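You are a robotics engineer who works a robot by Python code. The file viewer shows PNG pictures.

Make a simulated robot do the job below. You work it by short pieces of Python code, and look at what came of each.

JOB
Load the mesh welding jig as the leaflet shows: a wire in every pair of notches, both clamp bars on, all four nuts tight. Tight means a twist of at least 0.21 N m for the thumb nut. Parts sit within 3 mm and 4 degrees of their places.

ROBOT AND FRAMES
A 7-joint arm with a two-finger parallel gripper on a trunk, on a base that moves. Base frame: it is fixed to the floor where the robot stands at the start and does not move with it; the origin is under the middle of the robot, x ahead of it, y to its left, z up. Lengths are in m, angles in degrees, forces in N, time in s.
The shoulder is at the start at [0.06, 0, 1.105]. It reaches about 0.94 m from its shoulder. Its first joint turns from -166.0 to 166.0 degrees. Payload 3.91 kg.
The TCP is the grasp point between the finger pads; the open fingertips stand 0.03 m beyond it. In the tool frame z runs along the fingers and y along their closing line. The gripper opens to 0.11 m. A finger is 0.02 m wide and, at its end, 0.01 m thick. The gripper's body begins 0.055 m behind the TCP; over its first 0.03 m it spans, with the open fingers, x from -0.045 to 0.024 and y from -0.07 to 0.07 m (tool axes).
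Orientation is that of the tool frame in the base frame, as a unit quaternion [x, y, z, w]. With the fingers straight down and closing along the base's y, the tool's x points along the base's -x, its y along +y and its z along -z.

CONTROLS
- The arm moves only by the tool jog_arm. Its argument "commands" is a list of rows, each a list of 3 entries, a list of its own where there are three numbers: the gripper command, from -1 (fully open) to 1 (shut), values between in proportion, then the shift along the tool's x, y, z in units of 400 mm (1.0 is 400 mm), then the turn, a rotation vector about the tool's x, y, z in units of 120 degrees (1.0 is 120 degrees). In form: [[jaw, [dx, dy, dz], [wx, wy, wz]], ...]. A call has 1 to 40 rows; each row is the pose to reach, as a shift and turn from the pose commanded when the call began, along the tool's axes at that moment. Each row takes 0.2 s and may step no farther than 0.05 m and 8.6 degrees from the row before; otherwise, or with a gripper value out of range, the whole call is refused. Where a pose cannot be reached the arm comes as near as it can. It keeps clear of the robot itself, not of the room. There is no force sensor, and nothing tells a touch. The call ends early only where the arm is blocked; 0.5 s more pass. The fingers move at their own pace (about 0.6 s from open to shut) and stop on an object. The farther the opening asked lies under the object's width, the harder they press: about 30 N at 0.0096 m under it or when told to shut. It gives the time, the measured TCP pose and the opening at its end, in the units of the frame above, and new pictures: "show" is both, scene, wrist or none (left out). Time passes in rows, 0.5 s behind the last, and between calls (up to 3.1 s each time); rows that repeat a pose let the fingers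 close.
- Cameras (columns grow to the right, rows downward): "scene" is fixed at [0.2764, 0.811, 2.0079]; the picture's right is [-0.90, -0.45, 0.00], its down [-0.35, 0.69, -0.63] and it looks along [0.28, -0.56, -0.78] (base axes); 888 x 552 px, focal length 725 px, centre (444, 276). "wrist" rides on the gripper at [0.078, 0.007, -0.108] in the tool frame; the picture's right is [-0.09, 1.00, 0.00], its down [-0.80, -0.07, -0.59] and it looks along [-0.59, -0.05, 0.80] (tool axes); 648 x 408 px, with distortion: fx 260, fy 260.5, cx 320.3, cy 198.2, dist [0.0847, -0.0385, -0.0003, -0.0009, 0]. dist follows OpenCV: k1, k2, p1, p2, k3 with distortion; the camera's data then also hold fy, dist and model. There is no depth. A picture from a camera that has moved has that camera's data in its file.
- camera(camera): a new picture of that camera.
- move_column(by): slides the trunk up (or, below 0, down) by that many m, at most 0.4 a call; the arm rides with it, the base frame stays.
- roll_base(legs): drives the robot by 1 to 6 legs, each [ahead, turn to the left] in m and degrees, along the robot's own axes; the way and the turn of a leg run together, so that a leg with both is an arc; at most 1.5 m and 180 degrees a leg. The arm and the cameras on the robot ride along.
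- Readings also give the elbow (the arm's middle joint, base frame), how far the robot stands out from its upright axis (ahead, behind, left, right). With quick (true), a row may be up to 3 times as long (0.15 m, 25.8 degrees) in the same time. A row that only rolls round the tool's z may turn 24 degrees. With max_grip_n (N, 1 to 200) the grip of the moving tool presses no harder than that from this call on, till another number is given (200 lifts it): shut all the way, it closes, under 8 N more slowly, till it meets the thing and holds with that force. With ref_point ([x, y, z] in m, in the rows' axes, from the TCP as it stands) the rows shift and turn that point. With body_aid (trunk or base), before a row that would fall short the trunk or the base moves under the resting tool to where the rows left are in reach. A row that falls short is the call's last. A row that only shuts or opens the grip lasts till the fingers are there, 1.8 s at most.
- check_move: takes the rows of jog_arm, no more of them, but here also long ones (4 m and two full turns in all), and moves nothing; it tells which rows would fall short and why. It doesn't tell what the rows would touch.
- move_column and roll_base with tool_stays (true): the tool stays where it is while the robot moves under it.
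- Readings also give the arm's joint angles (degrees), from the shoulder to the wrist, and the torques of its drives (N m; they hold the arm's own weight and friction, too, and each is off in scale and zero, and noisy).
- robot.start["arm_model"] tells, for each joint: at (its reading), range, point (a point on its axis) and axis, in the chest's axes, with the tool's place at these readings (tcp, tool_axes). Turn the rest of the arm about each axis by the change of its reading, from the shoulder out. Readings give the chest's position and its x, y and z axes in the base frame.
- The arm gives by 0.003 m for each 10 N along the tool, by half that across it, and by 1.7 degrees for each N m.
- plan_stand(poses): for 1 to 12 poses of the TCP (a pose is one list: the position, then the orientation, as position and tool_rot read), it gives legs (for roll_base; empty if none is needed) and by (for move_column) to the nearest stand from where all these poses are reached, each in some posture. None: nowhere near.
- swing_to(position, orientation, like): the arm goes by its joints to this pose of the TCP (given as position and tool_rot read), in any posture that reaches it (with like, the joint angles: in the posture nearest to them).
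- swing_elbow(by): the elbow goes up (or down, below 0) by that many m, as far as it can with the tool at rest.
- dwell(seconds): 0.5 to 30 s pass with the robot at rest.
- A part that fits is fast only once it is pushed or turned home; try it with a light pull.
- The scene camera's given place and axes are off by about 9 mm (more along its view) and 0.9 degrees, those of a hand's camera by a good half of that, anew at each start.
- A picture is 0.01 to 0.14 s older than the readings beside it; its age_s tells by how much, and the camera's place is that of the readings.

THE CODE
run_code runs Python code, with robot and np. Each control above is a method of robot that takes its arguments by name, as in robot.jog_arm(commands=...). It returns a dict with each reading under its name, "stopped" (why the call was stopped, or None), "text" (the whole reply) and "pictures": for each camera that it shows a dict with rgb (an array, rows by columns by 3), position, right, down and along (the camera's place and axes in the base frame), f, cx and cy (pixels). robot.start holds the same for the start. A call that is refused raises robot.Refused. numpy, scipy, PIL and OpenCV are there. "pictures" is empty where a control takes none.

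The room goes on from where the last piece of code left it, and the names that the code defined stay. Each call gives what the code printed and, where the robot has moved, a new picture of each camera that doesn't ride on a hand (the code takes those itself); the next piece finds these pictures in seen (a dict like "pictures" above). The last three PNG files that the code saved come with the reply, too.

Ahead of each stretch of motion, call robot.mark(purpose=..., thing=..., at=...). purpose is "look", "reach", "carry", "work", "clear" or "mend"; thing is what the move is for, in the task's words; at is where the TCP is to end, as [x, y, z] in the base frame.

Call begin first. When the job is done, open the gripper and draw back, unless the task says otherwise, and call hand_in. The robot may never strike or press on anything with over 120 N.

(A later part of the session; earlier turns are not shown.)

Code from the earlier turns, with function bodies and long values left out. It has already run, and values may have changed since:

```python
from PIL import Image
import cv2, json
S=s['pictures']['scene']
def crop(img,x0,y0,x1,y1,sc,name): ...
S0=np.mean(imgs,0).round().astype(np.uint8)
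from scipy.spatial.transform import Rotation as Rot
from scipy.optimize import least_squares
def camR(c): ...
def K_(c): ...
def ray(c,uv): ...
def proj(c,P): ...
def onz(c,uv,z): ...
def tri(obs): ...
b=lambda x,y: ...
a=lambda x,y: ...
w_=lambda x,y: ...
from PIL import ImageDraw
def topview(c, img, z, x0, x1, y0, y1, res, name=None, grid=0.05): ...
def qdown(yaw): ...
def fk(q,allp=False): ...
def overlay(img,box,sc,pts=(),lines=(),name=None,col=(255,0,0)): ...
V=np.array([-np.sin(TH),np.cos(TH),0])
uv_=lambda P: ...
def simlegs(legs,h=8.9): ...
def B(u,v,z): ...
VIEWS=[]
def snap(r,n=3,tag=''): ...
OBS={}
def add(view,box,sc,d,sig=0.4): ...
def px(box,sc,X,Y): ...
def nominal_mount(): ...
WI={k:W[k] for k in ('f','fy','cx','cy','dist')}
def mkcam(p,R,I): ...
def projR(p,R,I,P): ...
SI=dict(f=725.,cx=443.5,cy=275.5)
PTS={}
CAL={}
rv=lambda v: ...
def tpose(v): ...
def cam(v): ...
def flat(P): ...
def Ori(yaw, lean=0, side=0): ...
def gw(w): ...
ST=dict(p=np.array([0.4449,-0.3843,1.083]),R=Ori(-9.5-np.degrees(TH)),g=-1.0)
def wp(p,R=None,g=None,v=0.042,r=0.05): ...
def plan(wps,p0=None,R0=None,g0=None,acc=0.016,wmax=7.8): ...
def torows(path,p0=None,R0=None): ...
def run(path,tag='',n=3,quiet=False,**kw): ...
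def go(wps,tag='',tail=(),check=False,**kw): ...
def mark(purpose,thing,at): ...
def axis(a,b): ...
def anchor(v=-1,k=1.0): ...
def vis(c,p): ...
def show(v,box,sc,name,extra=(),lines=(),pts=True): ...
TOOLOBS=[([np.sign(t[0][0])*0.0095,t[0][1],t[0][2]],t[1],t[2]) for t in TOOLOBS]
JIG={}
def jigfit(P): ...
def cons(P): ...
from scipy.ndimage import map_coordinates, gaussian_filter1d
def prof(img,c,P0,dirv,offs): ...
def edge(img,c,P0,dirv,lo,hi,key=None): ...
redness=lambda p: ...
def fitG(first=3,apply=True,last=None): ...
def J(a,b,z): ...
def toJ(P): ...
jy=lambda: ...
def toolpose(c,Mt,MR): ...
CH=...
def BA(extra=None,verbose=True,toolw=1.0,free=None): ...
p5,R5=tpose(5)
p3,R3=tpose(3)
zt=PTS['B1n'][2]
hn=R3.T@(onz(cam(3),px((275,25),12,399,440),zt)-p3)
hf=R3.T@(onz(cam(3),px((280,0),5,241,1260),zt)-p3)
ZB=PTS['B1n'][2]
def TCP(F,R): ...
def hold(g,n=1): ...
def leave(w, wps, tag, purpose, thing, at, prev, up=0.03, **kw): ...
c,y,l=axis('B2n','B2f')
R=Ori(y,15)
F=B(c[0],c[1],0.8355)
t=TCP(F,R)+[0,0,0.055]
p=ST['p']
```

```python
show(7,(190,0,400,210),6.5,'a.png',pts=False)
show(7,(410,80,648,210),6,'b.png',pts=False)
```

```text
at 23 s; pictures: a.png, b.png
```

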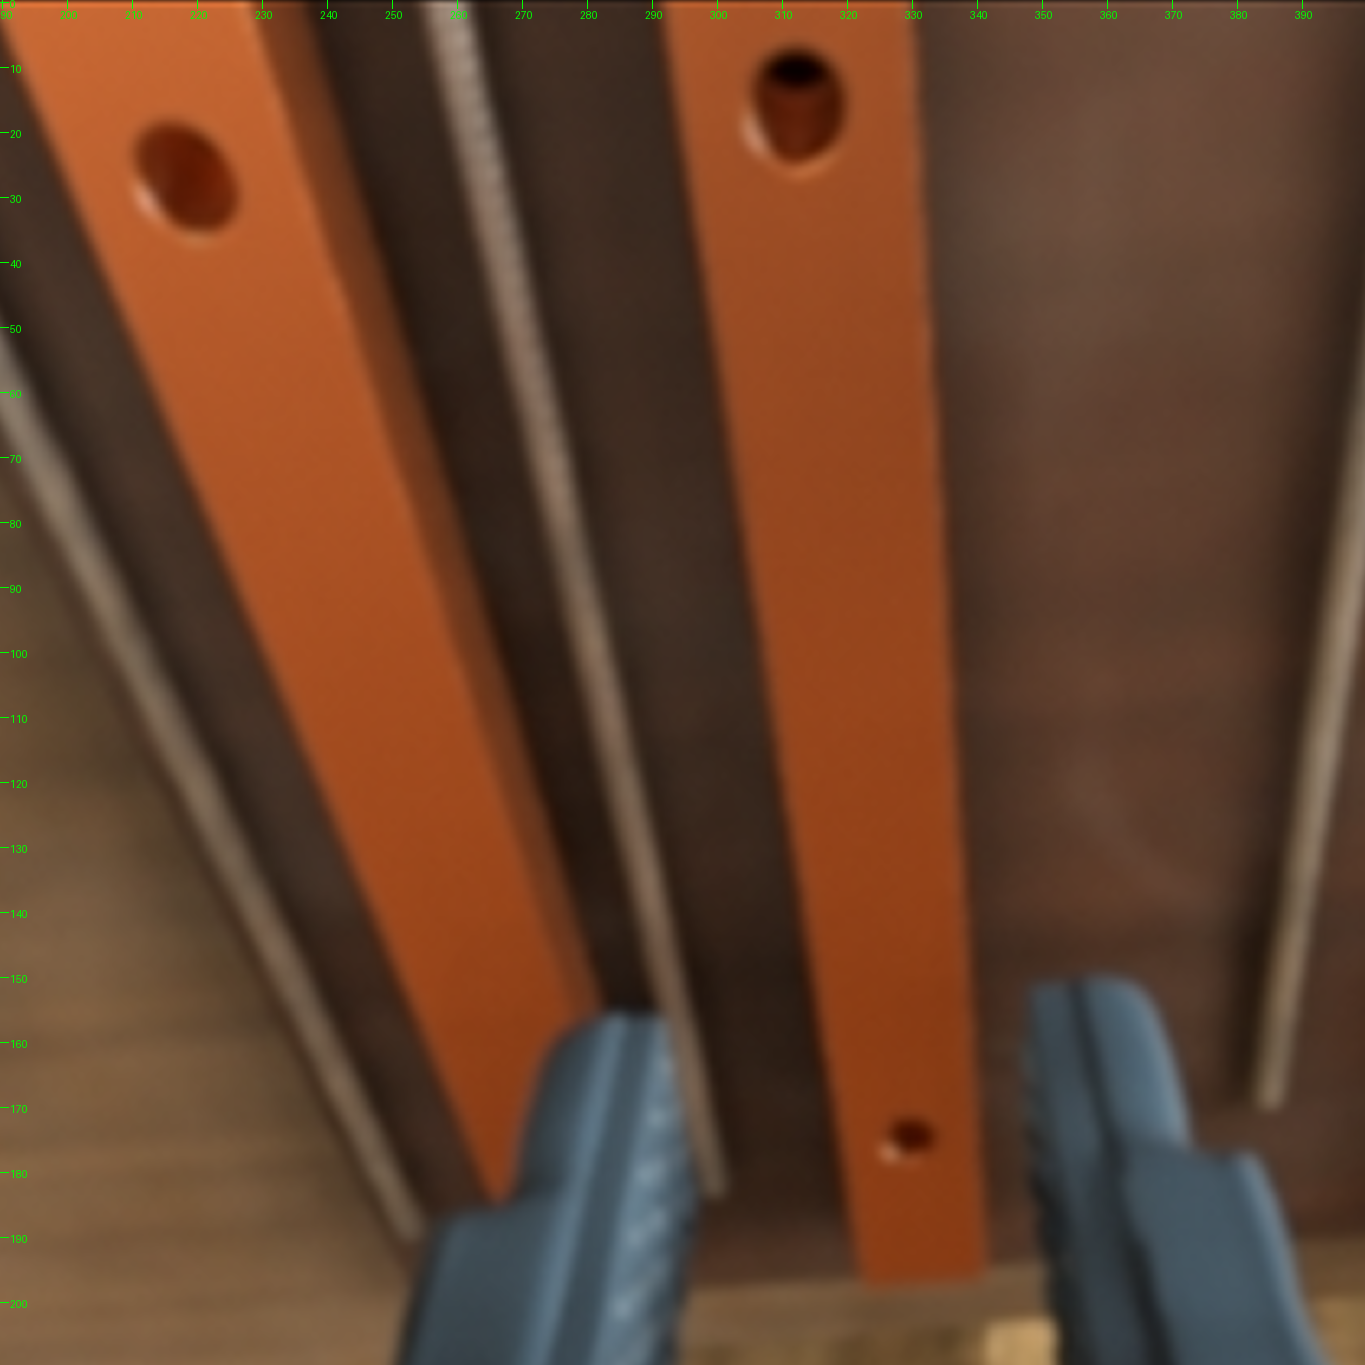

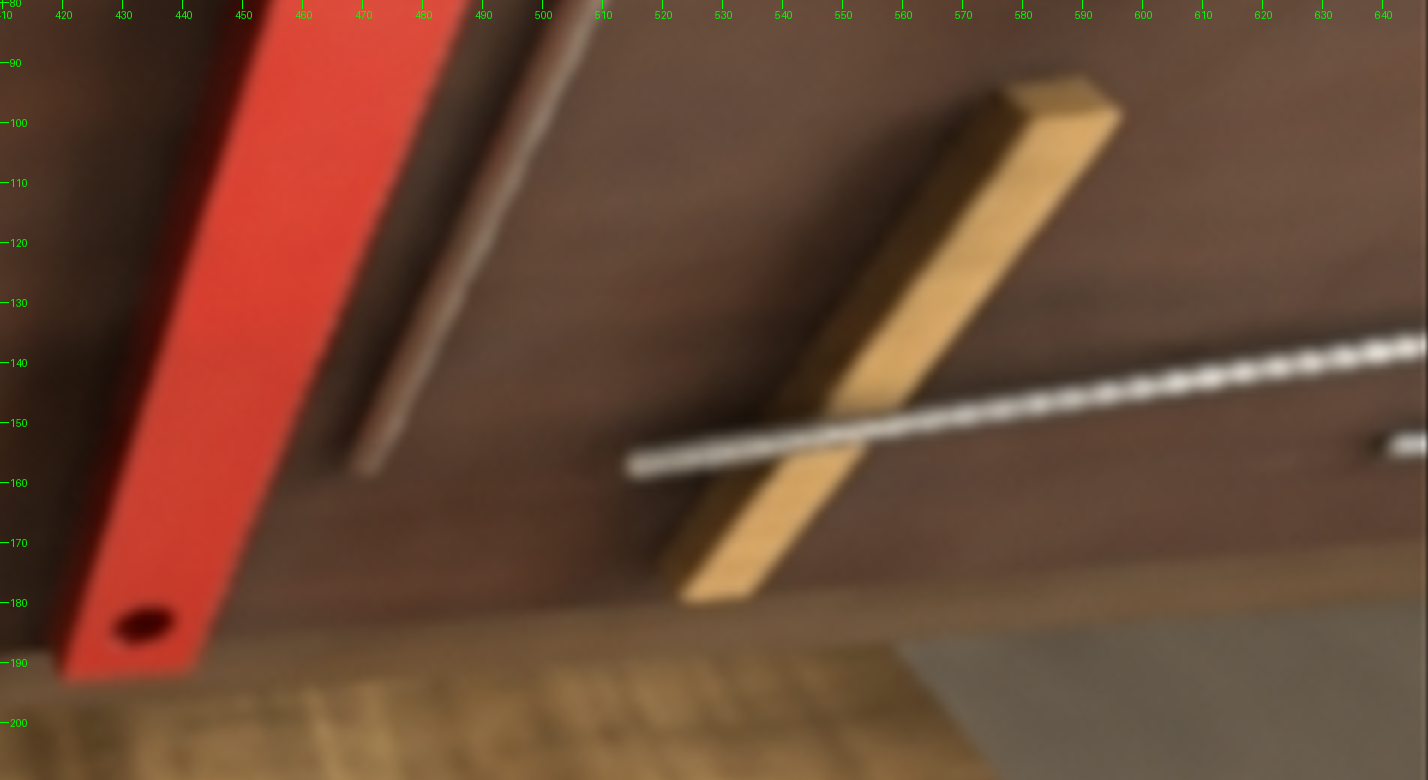

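```python
add(7,(190,0),6.5,dict(B2n=(795,110),B2f=(906,1139),B3n=(184,181)),0.35)
add(7,(190,0),6.5,dict(L2f=(713,1194),L3f=(1268,1104),L1f=(412,1236)),0.7)
add(7,(410,80),6,dict(R1f=(143,626)),0.35); add(7,(410,80),6,dict(S5f=(364,472),S11r=(628,467),S12r=(1391,445)),0.7)
def cons(P):
    x,yaw,e=jigfit(P); o=list(flat(P))+list(e/0.0002)
    for grp,sg in ((['B1','B2','B3'],0.0002),(['L1','L2','L3','L7','L8'],0.0003),(['S2','S5','S6','S9','S10','S11','S12'],0.0003),(['R1','R2'],0.0002)):
        ls=[np.linalg.norm(P[g+a_]-P[g+b_]) for g in grp for a_,b_ in ('nf','rl') if g+a_ in P and g+b_ in P]
        if grp[0]=='B1': ls.append(2*x[2])
        if grp[0]=='R1': ls.append(2*x[5])
        if len(ls)>1: o+=list((np.array(ls)-np.mean(ls))/sg)
    return o
names=BA(cons)
fitG(apply=True)
for k in ('B2n','B2f','B3n','R1f','S11r','S12r'): print(k,uv_(PTS[k]),CAL['sd'][k])
PTS['B3f']=onz(cam('S'),OBS[('S','B3f')][0],PTS['B1n'][2]); PTS['L1f']=onz(cam(7),OBS[(7,'L1f')][0],PTS['L3n'][2])
print(axis('B2n','B2f'),axis('B3n','B3f'),axis('L1n','L1f'),axis('L2n','L2f'),axis('L3n','L3f'),axis('S5n','S5f'),axis('R1n','R1f'),sep='\n')
```

```text
cost 26.258375495126216 n 395 192
mount [ 0.1286 -4.0981  7.6178 -7.0459 -5.3112  2.3871] [0.2887 0.3092 0.5023 1.7126 1.4349 1.0549] -> [ 0.0758  0.0068 -0.0999]
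scene [ 9.0073 -5.888  -7.2883  9.4932  3.0779 -5.8436]
0 rms 0.25 [] [-0.3 -0.4  0.3 -0.5 -0.1  0.7]
1 rms 0.27 [] [ 0.2  0.5 -0.1  0.1  0.3 -0.4]
2 rms 0.15 [] [ 0.4  0.4 -0.3  0.  -0.3 -0.2]
3 rms 0.26 [] [-0.2 -0.2  0.   0.1  0.2  0.4]
4 rms 0.35 [('sfr', [-0.4, 1.2])] [-0.5  0.3 -0.2  0.1 -0.2  0.3]
5 rms 0.08 [] [ 0.3  0.1 -0.1 -0.1  0.   0.2]
6 rms 0.19 [] [ 0.2 -0.4  0.1  0.1 -0.  -0.2]
7 rms 0.05 [] [-0.1 -0.1  0.2  0.  -0.1 -0.2]
S rms 0.22 [] 
tool [[-0.1, -0.0], [-0.1, 0.6], [0.2, -0.4], [-0.1, -0.0], [0.8, 0.1], [0.8, 0.1], [-0.9, -0.4], [-0.4, 0.5]]
jig [0.6049 0.3311 0.0572 0.0765 0.0569 0.1712 0.1218 0.19   0.    ] -0.3459909798770639 z pin/stud/plate 0.839946457945454 0.8781128548415742 0.8294850000860461 wire 0.8292259460703371 bar 0.8419260431691494
G [ 0.4094 -0.0167 -0.5113  0.5604  0.9686  0.3726]
   3 gripB1 [-0.2 -0.9 -0.1] [-0.09  0.05  0.05]
   4 hoverPinL [-0.7  0.9  0.1] [-0.16 -0.15 -0.16]
   5 abovePinL [0.3 0.8 0.4] [-0.14 -0.2  -0.05]
   7 hoverB2 [ 0.6 -0.9 -0.3] [-0.14  0.14  0.09]
B2n [ 0.826  -0.4091  0.842 ] [0.5581 0.54   0.8098]
B2f [ 0.9403 -0.4103  0.842 ] [0.7183 0.6091 0.7656]
B3n [ 0.8256 -0.4572  0.842 ] [0.5595 0.6376 0.8154]
R1f [ 0.971  -0.3161  0.8367] [0.7703 0.6243 0.6724]
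S11r [ 0.943  -0.2616  0.8396] [1.286  0.9212 1.2122]
S12r [ 0.9636 -0.1465  0.8296] [1.1849 1.1483 1.0964]
(array([ 0.8832, -0.4097,  0.842 ]), np.float64(-0.6135333323773788), np.float64(0.11431259074063654))
(array([ 0.883 , -0.4577,  0.842 ]), np.float64(-0.53116806882523), np.float64(0.11483088695349705))
(array([ 0.8147, -0.4844,  0.8292]), np.float64(-0.8245136154910115), np.float64(0.30064660253021785))
(array([ 0.8112, -0.436 ,  0.8291]), np.float64(-1.5848438526845883), np.float64(0.3007454810307731))
(array([ 0.8032, -0.3571,  0.8292]), np.float64(-1.1594457798869113), np.float64(0.3007350226872356))
(array([ 0.8447, -0.2885,  0.8291]), np.float64(0.022032068471552927), np.float64(0.2107475026596268))
(array([ 0.7998, -0.3155,  0.8367]), np.float64(-0.1756270422550141), np.float64(0.342384059087925))
at 23 s; pictures: none, as the robot has not moved
```

```python
def bias(v=-1):
    v=v%len(VIEWS); p,R=tpose(v); return p-VIEWS[v]['cmd'][0]
c,y,l=axis('B2n','B2f'); R=Ori(y-0.05,15); F=B(c[0],c[1],0.8355)
g=TCP(F,R)-bias(7)
r=go([wp(g+[0,0,0.025],R,r=0.01),wp(g,v=0.014)],'gripB2',tail=[1.0])
vg=len(VIEWS)-1
show(vg,(0,0,648,290),2.4,'a.png')
if 0.014<r['grip_width']<0.022:
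    R2=Ori(jy(),15); t=TCP(J(0,0,0.8355+0.003),R2)
    mark('carry','second support bar',t)
    go([wp(g+[0,0,0.10],r=0.07),wp(B(0.70,0.0,0.975),r=0.2),wp(t+[0,0,0.09],R2,r=0.05),wp(t+[0,0,0.035],r=0.01),wp(t+[0,0,0.0145],v=0.012)],'abovePinM',check=True)
    show(vg+1,(0,0,648,290),2.4,'b.png')
```

```text
v8 gripB2 rows 6 t 24.5 at [ 0.8743 -0.4095  0.8651] err mm [-0.6 -0.8  0.3] fk [-0.4 -1.7 -0.5] deg [ 0.04 -0.06 -0.01] grip 0.0176 
    q [36.6, 67.9, 11.8, 54.7, -3.8, 45.2, -30.9] tq [1.04, -24.88, 0.57, -7.22, -0.06, -0.02, -0.14] chest z 1.105
v9 abovePinM rows 28 t 30.6 at [0.596  0.3316 0.8833] err mm [-1.1  0.4  1.3] fk [-0.6 -0.6  0.9] deg [-0.03  0.11  0.08] grip 0.0176 
    q [-59.2, 41.4, -9.0, 109.2, -16.2, 21.4, 67.2] tq [0.65, -20.55, -2.66, -6.04, -0.3, 0.01, -0.11] chest z 1.1044
at 31 s; pictures: scene, a.png, b.png
```

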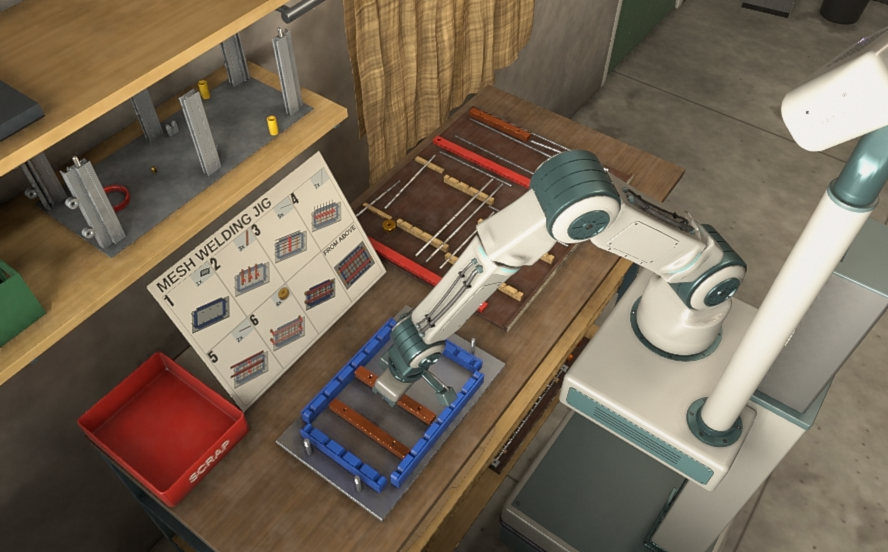

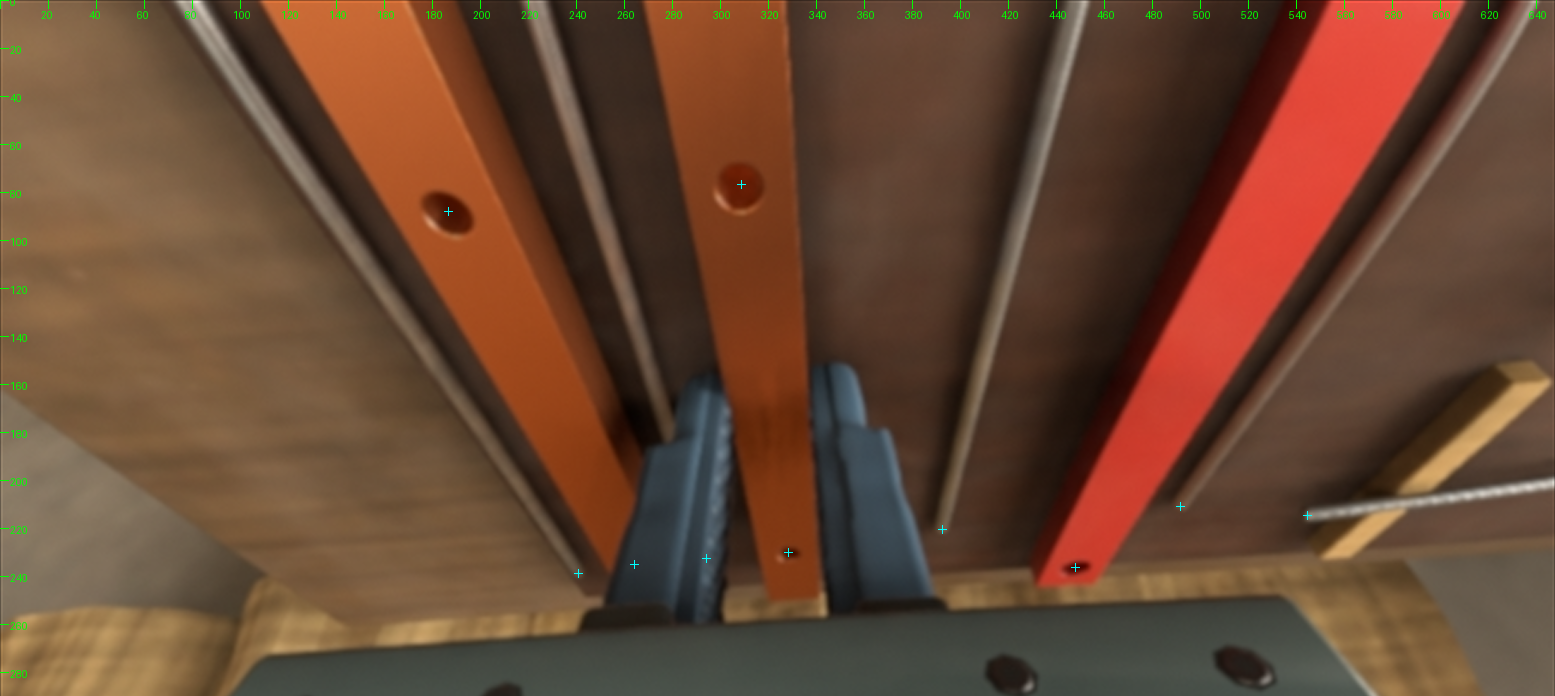

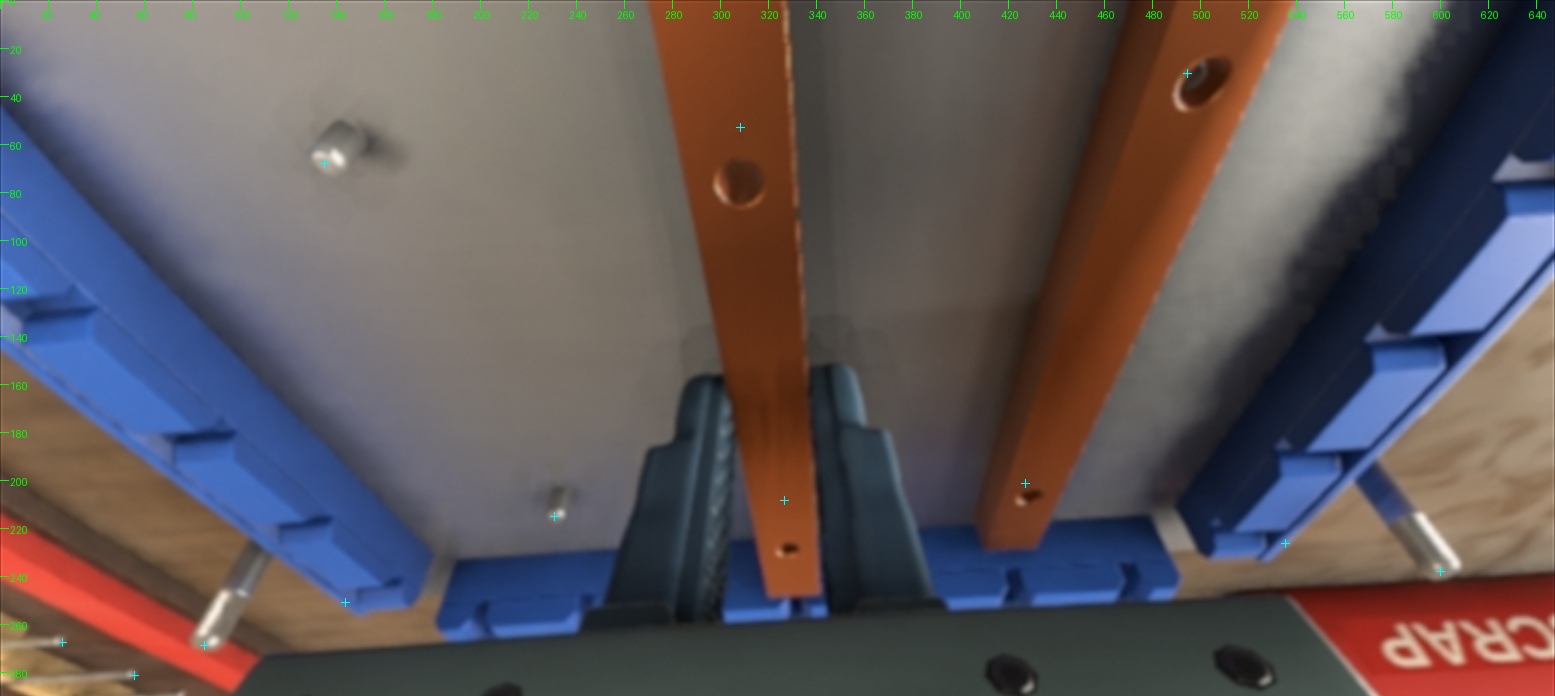

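```python
def tiles(items,name,R=14,sc=10,cols=5):
    # items: (view, centre px or 3D point, label); tile centre is the rounded centre px
    ims=[];cs=[]
    for v,p,lab in items:
        c=cam(v); uv=proj(c,np.array(p)) if len(p)==3 else np.array(p,float)
        ce=np.round(uv).astype(int); img=S0 if v=='S' else VIEWS[v]['rgb']
        M=np.array([[sc,0,R*sc-ce[0]*sc],[0,sc,R*sc-ce[1]*sc]],float)
        o=cv2.warpAffine(img,M,(2*R*sc+20,2*R*sc+20),flags=cv2.INTER_CUBIC)
        im=Image.fromarray(o); d=ImageDraw.Draw(im); x,y=(uv-ce)*sc+R*sc
        d.ellipse([x-1.5,y-1.5,x+1.5,y+1.5],fill=(0,255,255)); d.text((3,3),'%s %s'%(v,lab),fill=(0,255,0)); ims.append(im); cs.append(ce)
    T=2*R*sc+20; rows=(len(ims)+cols-1)//cols; out=Image.new('RGB',(T*min(cols,len(ims)),T*rows))
    for i,im in enumerate(ims): out.paste(im,(T*(i%cols),T*(i//cols)))
    out.save(name); TL.update(items=items,cs=cs,T=T,R=R,sc=sc,cols=cols)
TL={}
def tpx(X,Y):
    T=TL['T']; i=int(X//T)+TL['cols']*int(Y//T)
    return TL['items'][i][0],TL['items'][i][2],TL['cs'][i]+(np.array([X%T,Y%T])-TL['R']*TL['sc'])/TL['sc']
def tadd(l):
    for X,Y,sg in l:
        v,k,p=tpx(X,Y); OBS[(v,k)]=(p,sg)
tiles([(9,PTS[k],k) for k in ('pnr','pfr','sfr','sfl')]+[(9,(500,34),'B1jn'),(9,(428,207),'B1jf'),(9,(308,76),'hn'),(9,(328,229),'hf'),(8,(308,76),'hn'),(8,(328,229),'hf')]+[(8,PTS[k],k) for k in ('B3n','R1f','L1f','L3f','S11r')],'a.png')
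```

```text
at 31 s; pictures: a.png
```

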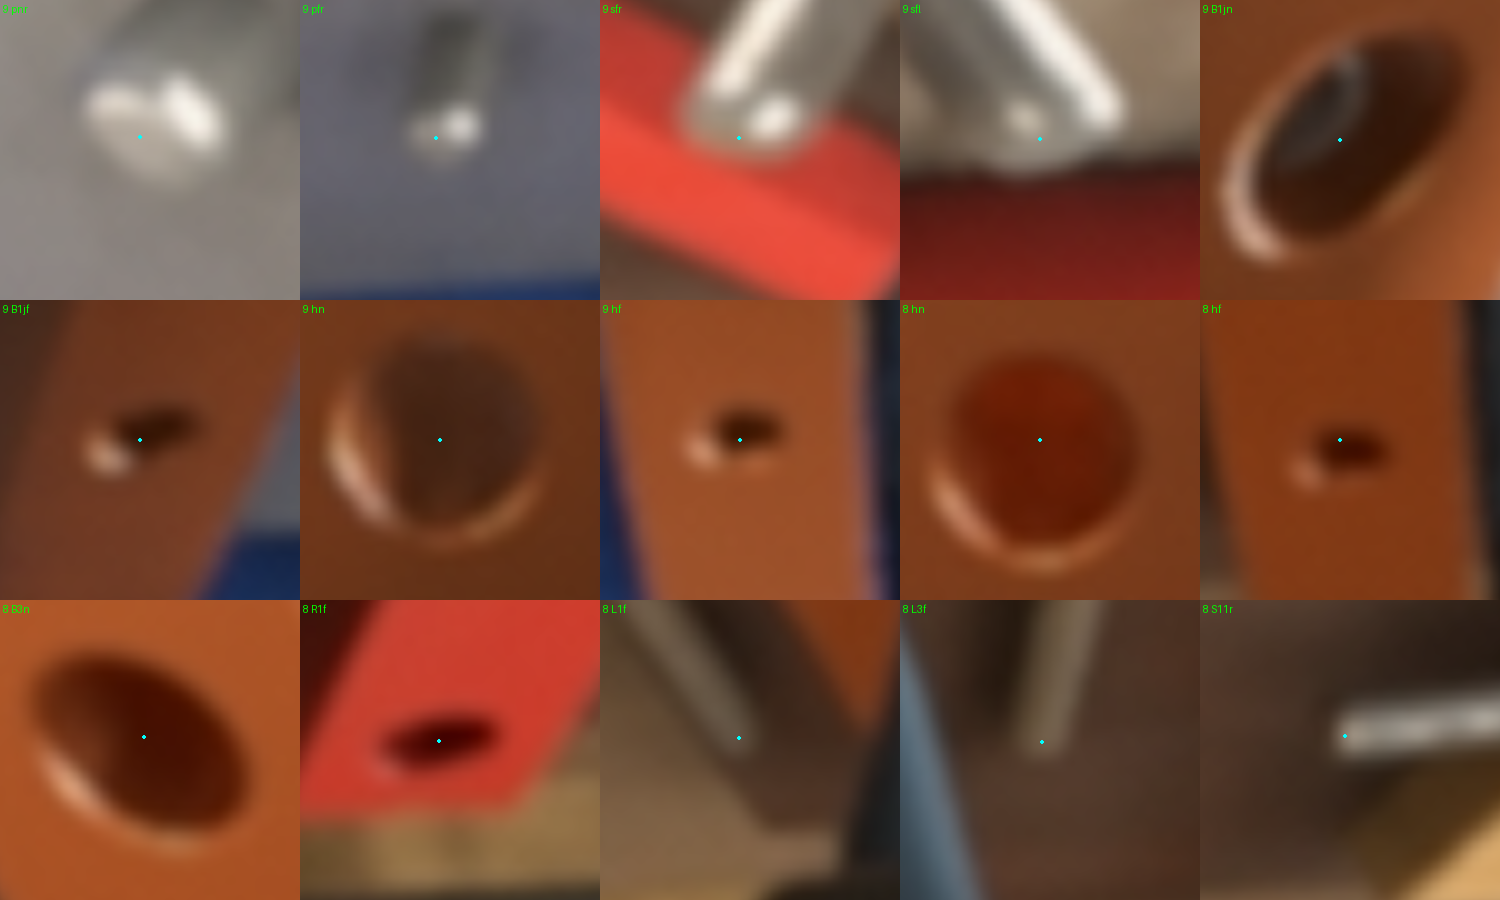

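```python
tadd([(138,142,0.6),(440,138,0.6),(742,135,0.8),(1040,141,0.8),(138,748,0.4),(438,744,0.4),(738,745,0.7),(1038,748,0.7),(1338,738,0.7)])
H9=[tpx(437,438)[2],tpx(737,437)[2]]; H8=[tpx(1035,461)[2],tpx(1342,457)[2]]
names=BA(cons,verbose=False); print(JIG,CAL['mt'])
TC=lambda:mkcam(CAL['mt'],CAL['mR'],WI)
def baredges(v,rows,key=redness):
    img=VIEWS[v]['rgb'].astype(float); out=[]
    for y in rows:
        pr=key(img[y-1:y+2].mean(0)); xs=np.arange(255,360,0.05); f=map_coordinates(pr,[xs],order=3); g=gaussian_filter1d(f,10,order=1)
        mid=303+(y)*0.108
        l=xs[(xs<mid)&(xs>mid-40)][np.argmax(g[(xs<mid)&(xs>mid-40)])]; r_=xs[(xs>mid)&(xs<mid+32)][np.argmin(g[(xs>mid)&(xs<mid+32)])]
        out.append((y,l,r_))
    return np.array(out)
def inhand(v,holes,rows,half=0.00905,sp=0.0572,lean=15,key=redness):
    E=baredges(v,rows,key); c=TC()
    def pose(x):
        Rb=Rot.from_euler('y',np.radians(lean)+x[3]*1e-3).as_matrix(); Rb=Rb@Rot.from_euler('z',x[4]*1e-3).as_matrix()
        return np.array([x[0],x[1],x[2]])*1e-3,Rb
    def res(x):
        p,Rb=pose(x); o=list((proj(c,np.array([p+sp*Rb[:,0],p-sp*Rb[:,0]]))-np.array(holes))[:,1]/0.3)
        for s,col in ((-1,1),(1,2)):
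            L=proj(c,p+s*half*Rb[:,1]+np.linspace(0.1,-0.09,60)[:,None]*Rb[:,0]); o+=list((np.interp(E[:,0],L[:,1],L[:,0])-E[:,col])/0.3)
        return np.array(o)
    s=least_squares(res,[0,0,22,0,0],loss='soft_l1'); p,Rb=pose(s.x)
    print('inhand',v,s.x,'sd',np.sqrt(np.diag(np.linalg.inv(s.jac.T@s.jac))),'res',np.abs(s.fun).mean())
    return p,Rb
rows=[4,12,20,28,36,44,52,100,110,120,130,140,215,240]
inhand(4,[px((275,25),12,399,440),px((280,0),5,241,1260)],rows[:6]+rows[7:13],lean=0)
pb8=inhand(8,H8,rows); pb9=inhand(9,H9,rows)
p,R=tpose(8); print(uv_(p+R@pb8[0]),uv_(R@pb8[1][:,0]))
p,R=tpose(9); print(toJ(p+R@pb9[0]),uv_(R@pb9[1][:,0]), uv_(bias(9)))
```

```text
jig [ 0.6049  0.3311  0.0572  0.0765  0.0569  0.1712  0.1218  0.19   -0.    ] -0.3388599752050693 z pin/stud/plate 0.8399873542630187 0.8781093165800014 0.8295298408834444 wire 0.8293787683213367 bar 0.8420835598166475
{'c': array([0.6049, 0.3311]), 'yaw': np.float64(-0.005914222270554806), 'x': array([ 0.6049,  0.3311,  0.0572,  0.0765,  0.0569,  0.1712,  0.1218,  0.19  , -0.    ])} [ 0.0759  0.0068 -0.0999]
inhand 4 [-1.0627 -0.1115 19.6883 -8.2427  0.2965] sd [0.1233 0.0797 0.2593 3.7189 1.2958] res 0.3770923462140411
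inhand 8 [-2.7293 -0.2007 23.7389  4.566  -3.2384] sd [0.1389 0.0693 0.254  2.8391 1.1029] res 0.42512384696081695
inhand 9 [-2.3849 -0.1697 25.6531  3.9902 -0.478 ] sd [0.1408 0.076  0.2638 2.7941 1.1602] res 0.5543256489232896
[ 0.883  -0.4097  0.8428] [-1.      0.0087  0.0036]
[-0.      0.0003  0.8591] [-1.      0.0044  0.0058] [-0.0012  0.0005  0.0013]
at 31 s; pictures: none, as the robot has not moved
```

```python
t=ST['p']+B(0,-0.0003,-0.0152)
r=go([wp(t,v=0.006)],'seatB2'); VIEWS[-1]['contact']=True
show(10,(0,0,648,290),2.4,'a.png',pts=False)
```

```text
v10 seatB2 rows 3 t 31.4 at [0.5965 0.3316 0.8698] err mm [-0.7  0.7  3. ] fk [-0.6 -0.4  3. ] deg [ 0.07 -0.05  0.07] grip 0.0176 
    q [-59.6, 43.1, -9.5, 109.1, -16.2, 19.7, 67.7] tq [-0.3, -17.01, -3.2, -4.21, -0.29, 0.05, 0.01] chest z 1.1045
at 31 s; pictures: scene, a.png
```

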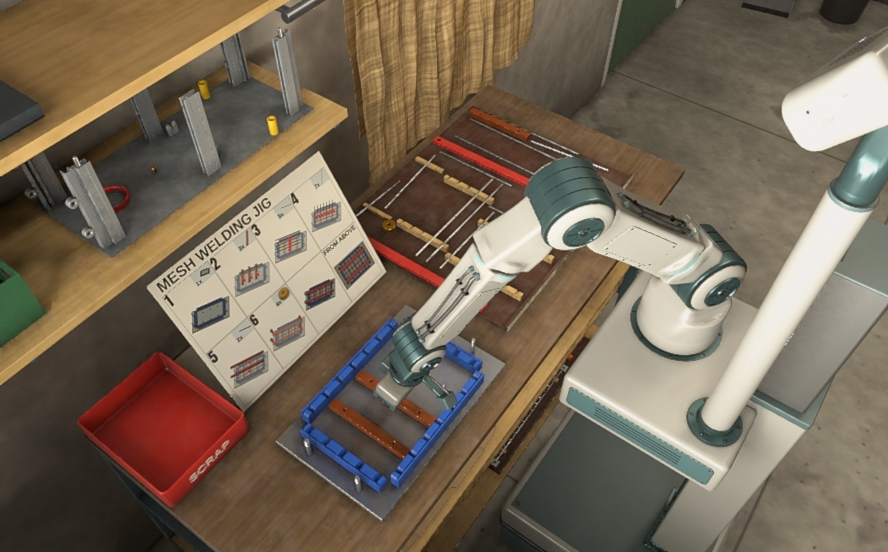

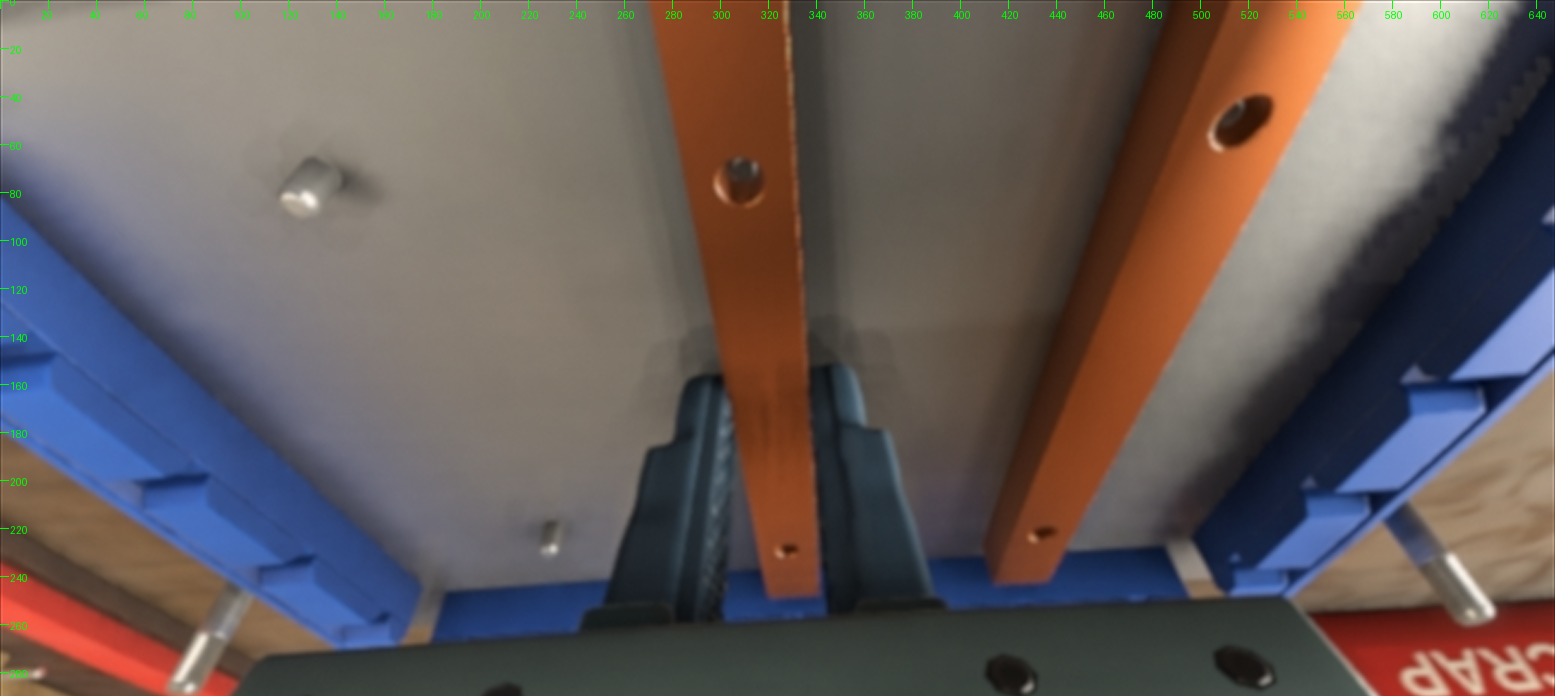

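```python
PTS['B3f']=onz(cam('S'),OBS[('S','B3f')][0],PTS['B1n'][2])
c,y,l=axis('B3n','B3f'); print(c,y,l)
for xx in (0.81,0.84,0.86,0.88):
    P0=B(xx,c[1]+(xx-c[0])*np.tan(np.radians(y)),PTS['B3n'][2]); print(xx,edge(VIEWS[8]['rgb'],cam(8),P0,V,-0.013,-0.006,redness))
cu=uv_(PTS['B3n'])[0]+0.0572
R=Ori(y,15); F=B(cu,c[1],0.8347); g=TCP(F,R)-B(0,-0.00085,0)
p=ST['p']
path=hold(gw(0.028))+plan([wp(p+[0,0,0.10],r=0.06),wp(B(0.70,0.0,0.985),r=0.2),wp(g+[0,0,0.11],R,r=0.06),wp(g+[0,0,0.025],r=0.01),wp(g,v=0.012)],g0=gw(0.028))
path.append((path[-1][0],path[-1][1],1.0))
k=robot.check_move(commands=torows(path[:40])); print(k['text'],len(path))
if 'every row' in k['text']:
    mark('reach','third support bar',g)
    r=run(path,'gripB3'); show(len(VIEWS)-1,(0,0,648,290),2.4,'a.png')
```

```text
[ 0.883  -0.4578  0.8421] -0.5102380711368477 0.11479732272737918
0.81 -0.008950000000000024
0.84 -0.009100000000000023
0.86 -0.009000000000000024
0.88 -0.009050000000000023
every row is in reach 32
v11 gripB3 rows 32 t 38.7 at [ 0.8735 -0.4562  0.8644] err mm [-1.6  0.7  0.7] fk [-1.8  0.3 -0.4] deg [ 0.15  0.02 -0.18] grip 0.0176 
    q [38.0, 73.8, 10.0, 41.7, -0.9, 52.7, -35.7] tq [0.41, -24.8, -0.47, -6.52, -0.12, -0.23, -0.17] chest z 1.1044
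at 39 s; pictures: scene, a.png
```

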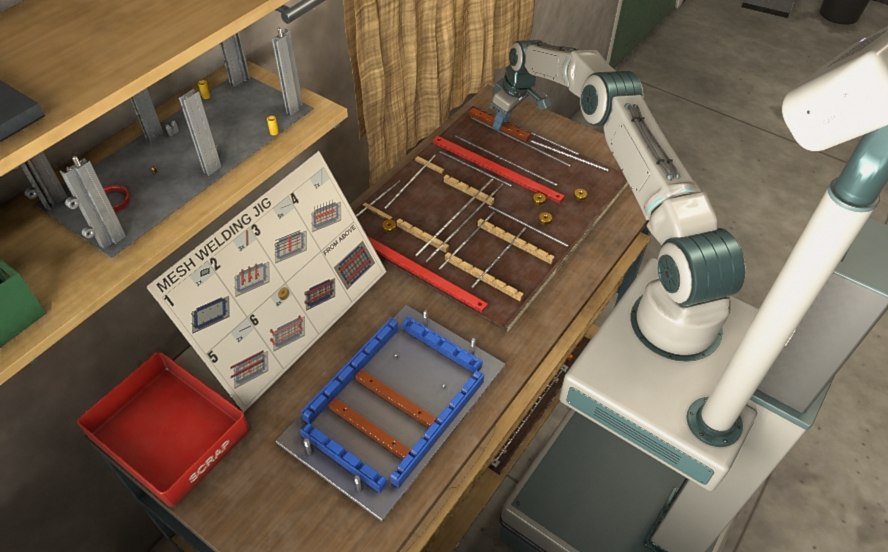

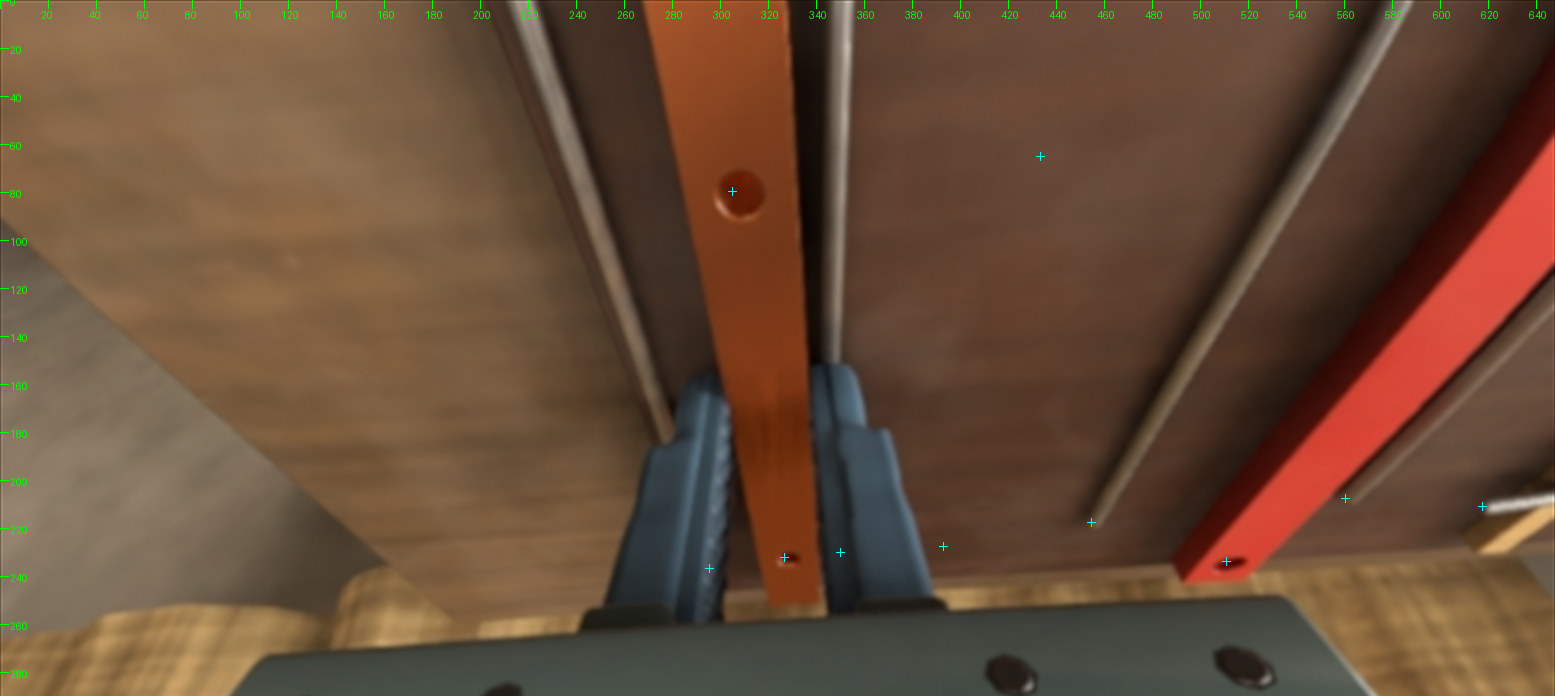

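```python
g=ST['p'].copy()
R2=Ori(jy(),15); t=TCP(J(-0.0005,-0.0765,0.8347+0.003),R2)
mark('carry','third support bar',t)
go([wp(g+[0,0,0.10],r=0.07),wp(B(0.70,-0.03,0.975),r=0.2),wp(t+[0,0,0.10],R2,r=0.05),wp(t+[0,0,0.035],r=0.01),wp(t+[0,0,0.0145],v=0.012)],'abovePinR',check=True)
show(12,(0,0,648,290),2.4,'b.png')
zb=0.8448
tiles([(12,PTS[k],k) for k in ('sfr','snr','sfl')]+[(12,(308,78),'hn'),(12,(328,231),'hf')]+[(12,J(a_,b_,zb),k) for a_,b_,k in ((-0.0572,0,'B2jn'),(0.0572,0,'B2jf'),(-0.0572,0.0765,'B1jn'),(0.0572,0.0765,'B1jf'))]+[(12,PTS['Pfr'],'Pfr')]+[(10,J(a_,b_,zb),k) for a_,b_,k in ((-0.0572,0,'B2jn'),(0.0572,0,'B2jf'),(-0.0572,0.0765,'B1jn'),(0.0572,0.0765,'B1jf'))]+[(10,PTS['pnr'],'pnr')],'a.png')
```

```text
v12 abovePinR rows 27 t 44.5 at [0.5951 0.2556 0.8821] err mm [-1.1  1.   0.9] fk [-1.   0.8  1. ] deg [-0.01  0.07  0.04] grip 0.0176 
    q [-56.8, 37.1, -12.9, 120.7, -14.0, 12.9, 60.2] tq [1.04, -18.0, -3.25, -5.12, -0.3, -0.17, -0.16] chest z 1.1044
at 45 s; pictures: scene, b.png, a.png
```

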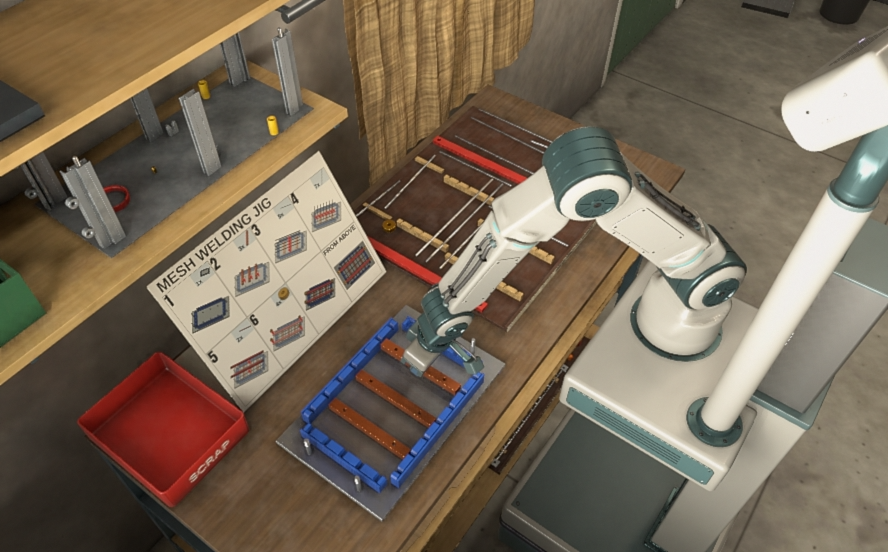

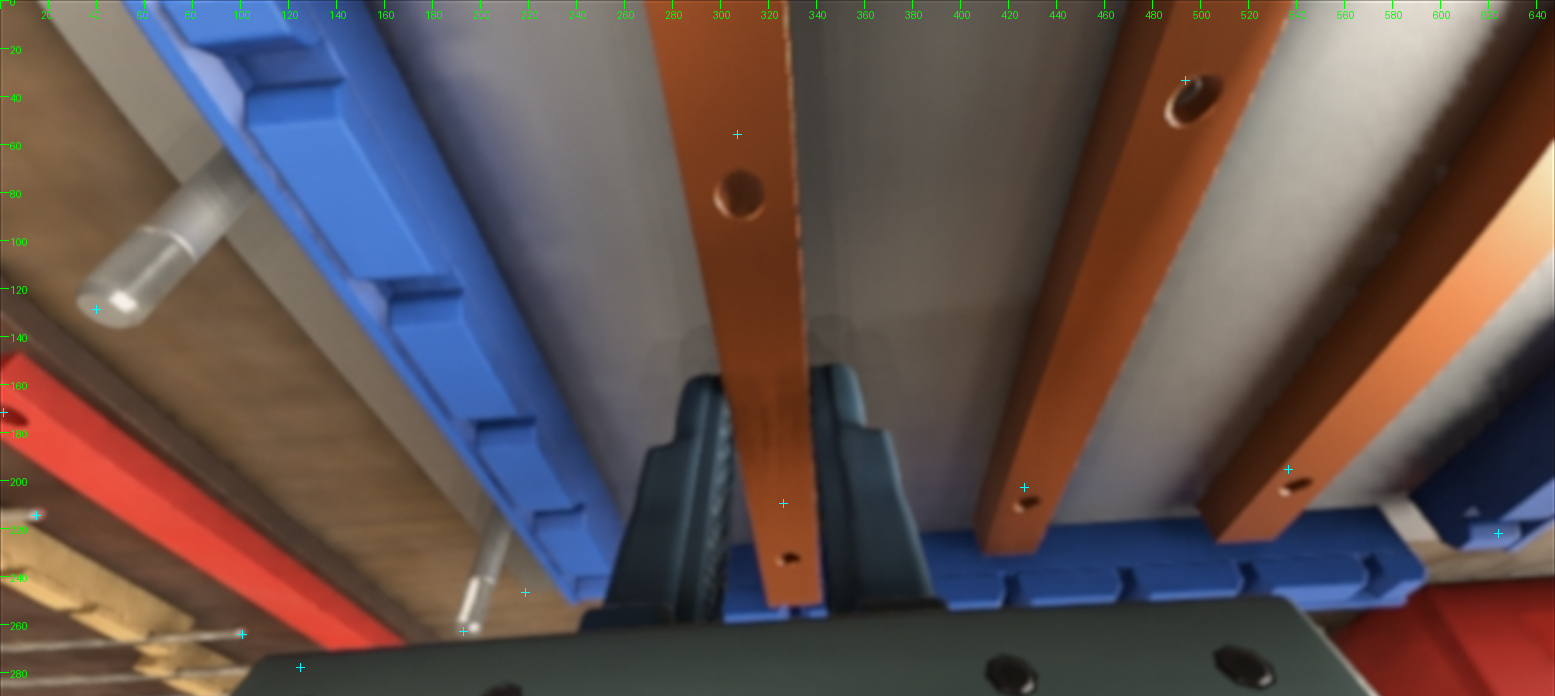

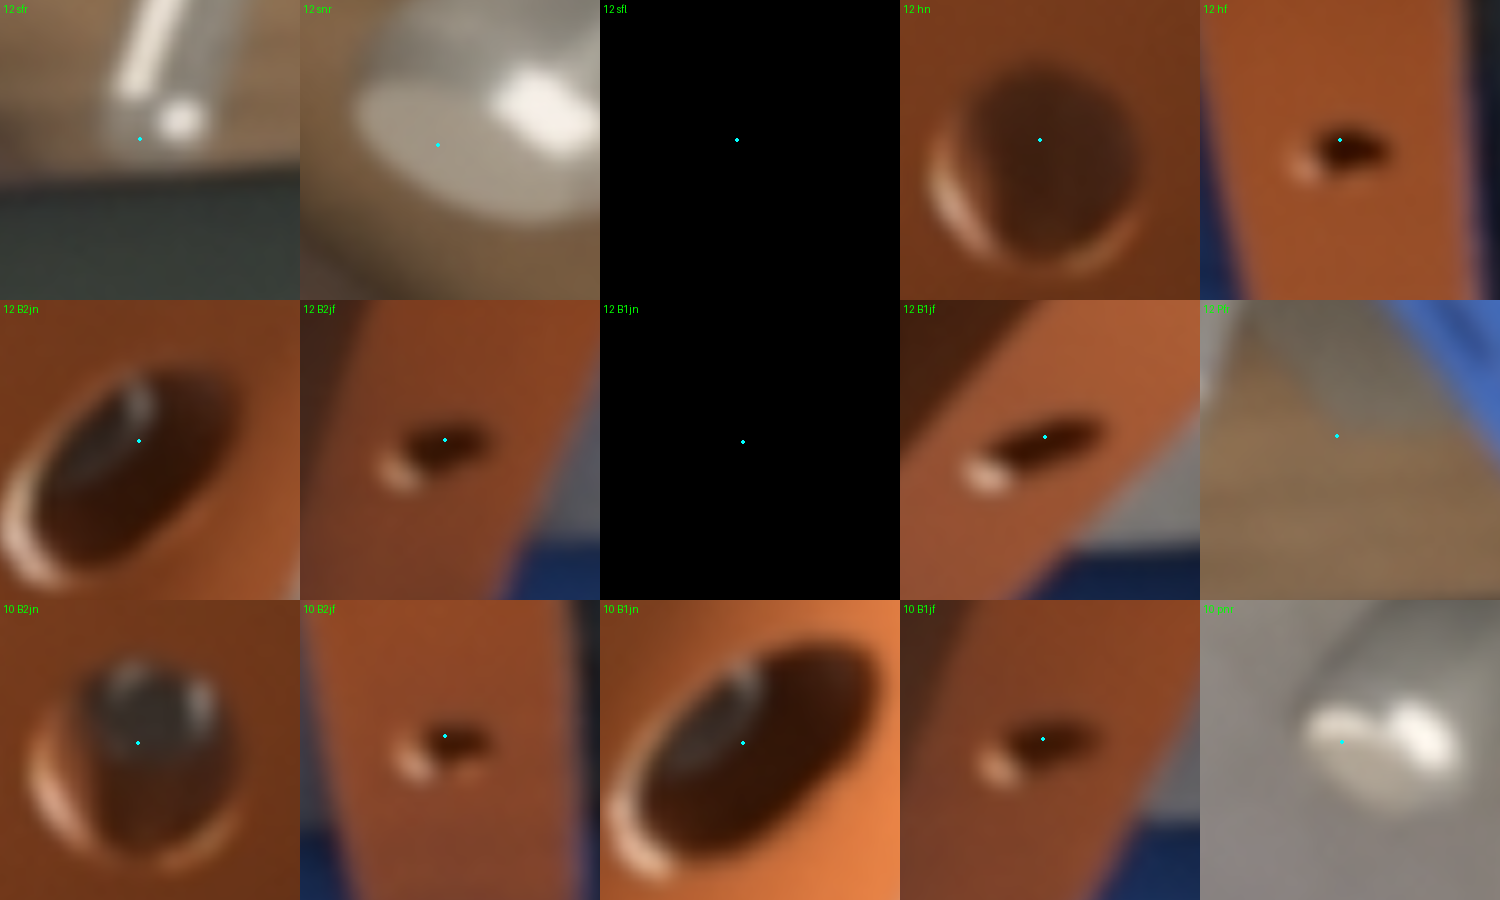

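```python
tadd([(151,136,0.8),(472,152,1.0),(120,478,0.4),(437,456,0.4),(1037,452,0.4),(1360,430,1.0),(137,765,0.4),(440,752,0.4),(745,760,0.4),(1040,753,0.4),(1362,760,0.6)])
OBS[(9,'B1jn')]=(np.array([500.4,34.6]),0.4); OBS[(9,'B1jf')]=(np.array([428.3,206.8]),0.4)
H=[tpx(1035,171)[2],tpx(1341,156)[2]]
names=BA(cons)
for k in ('B1jn','B1jf','B2jn','B2jf'): print(k,toJ(PTS[k]))
pb=inhand(12,H,rows); p,R=tpose(12); e=toJ(p+R@pb[0]); print(e,uv_(R@pb[1][:,0]),uv_(bias(12)))
d=np.array([0,-0.0765])-e[:2]
if np.abs(d).max()<0.003:
    t=ST['p']+B(d[0],d[1],0.8453-e[2]-0.001)
    r=go([wp(t+[0,0,0.011],v=0.005,r=0.001),wp(t,v=0.006)],'seatB3'); VIEWS[-1]['contact']=True
    show(13,(0,0,648,290),2.4,'a.png',pts=False)
```

```text
cost 31.439395850608115 n 466 231
mount [ 0.1219 -4.1567  7.4781 -7.6239 -5.2424  2.0429] [0.2735 0.2972 0.4831 1.5964 1.3231 0.9836] -> [ 0.0759  0.0068 -0.1   ]
scene [ 8.0738 -5.1455 -7.1367 10.0106  3.6166 -5.8189]
0 rms 0.27 [] [-0.3 -0.4  0.2 -0.8  0.   1. ]
1 rms 0.27 [] [ 0.1  0.5 -0.1 -0.   0.4 -0.2]
2 rms 0.15 [] [ 0.5  0.4 -0.2 -0.  -0.4 -0.1]
3 rms 0.26 [] [-0.1 -0.2  0.1  0.1  0.2  0.5]
4 rms 0.29 [('sfr', [-0.1, 0.9])] [-0.3  0.3 -0.2 -0.  -0.1  0. ]
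5 rms 0.07 [] [ 0.5  0.1 -0.1 -0.1 -0.  -0.1]
6 rms 0.21 [] [ 0.4 -0.4  0.1  0.1 -0.  -0.2]
7 rms 0.08 [] [ 0.  -0.2  0.3  0.1 -0.2 -0.3]
8 rms 0.08 [] [-0.1  0.1 -0.2 -0.1  0.   0.2]
9 rms 0.18 [] [ 0.4 -0.  -0.  -0.2 -0.5  0.3]
10 rms 0.12 [] [-0.4 -0.  -0.   0.3  0.5  0. ]
12 rms 0.43 [('Pfr', [-1.3, 0.5])] [-0.7 -0.1  0.1  0.5 -0.2 -0.6]
S rms 0.22 [] 
tool [[-0.0, -0.1], [0.0, 0.6], [0.1, -0.4], [-0.2, -0.0], [0.8, 0.0], [0.8, 0.1], [-0.9, -0.4], [-0.4, 0.5]]
jig [ 0.605   0.3313  0.0571  0.0764  0.057   0.1711  0.1219  0.1898 -0.    ] -0.33259929185732723 z pin/stud/plate 0.8402388791796683 0.8780722878410849 0.8294258708453589 wire 0.8294646486952091 bar 0.8422190464951078
B1jn [-0.0579  0.0756  0.8463]
B1jf [0.0572 0.0759 0.8455]
B2jn [-0.0567 -0.0004  0.8446]
B2jf [ 0.0578 -0.0007  0.8454]
inhand 12 [-3.8247 -0.2194 23.3248 -0.4192 -0.7716] sd [0.1423 0.0765 0.2596 2.7011 1.1044] res 0.6027823162879302
[-0.0005 -0.0761  0.8607] [-1.      0.0039  0.0005] [-0.0018  0.0008  0.0011]
v13 seatB3 rows 4 t 45.6 at [0.5964 0.2553 0.8667] err mm [-0.3  1.1  1.9] fk [0.5 0.3 2.6] deg [-0.02  0.12  0.08] grip 0.0176 
    q [-56.6, 39.3, -13.0, 120.3, -13.8, 11.1, 60.2] tq [0.59, -17.77, -3.65, -4.56, -0.18, -0.21, -0.06] chest z 1.1044
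at 46 s; pictures: scene, a.png
```

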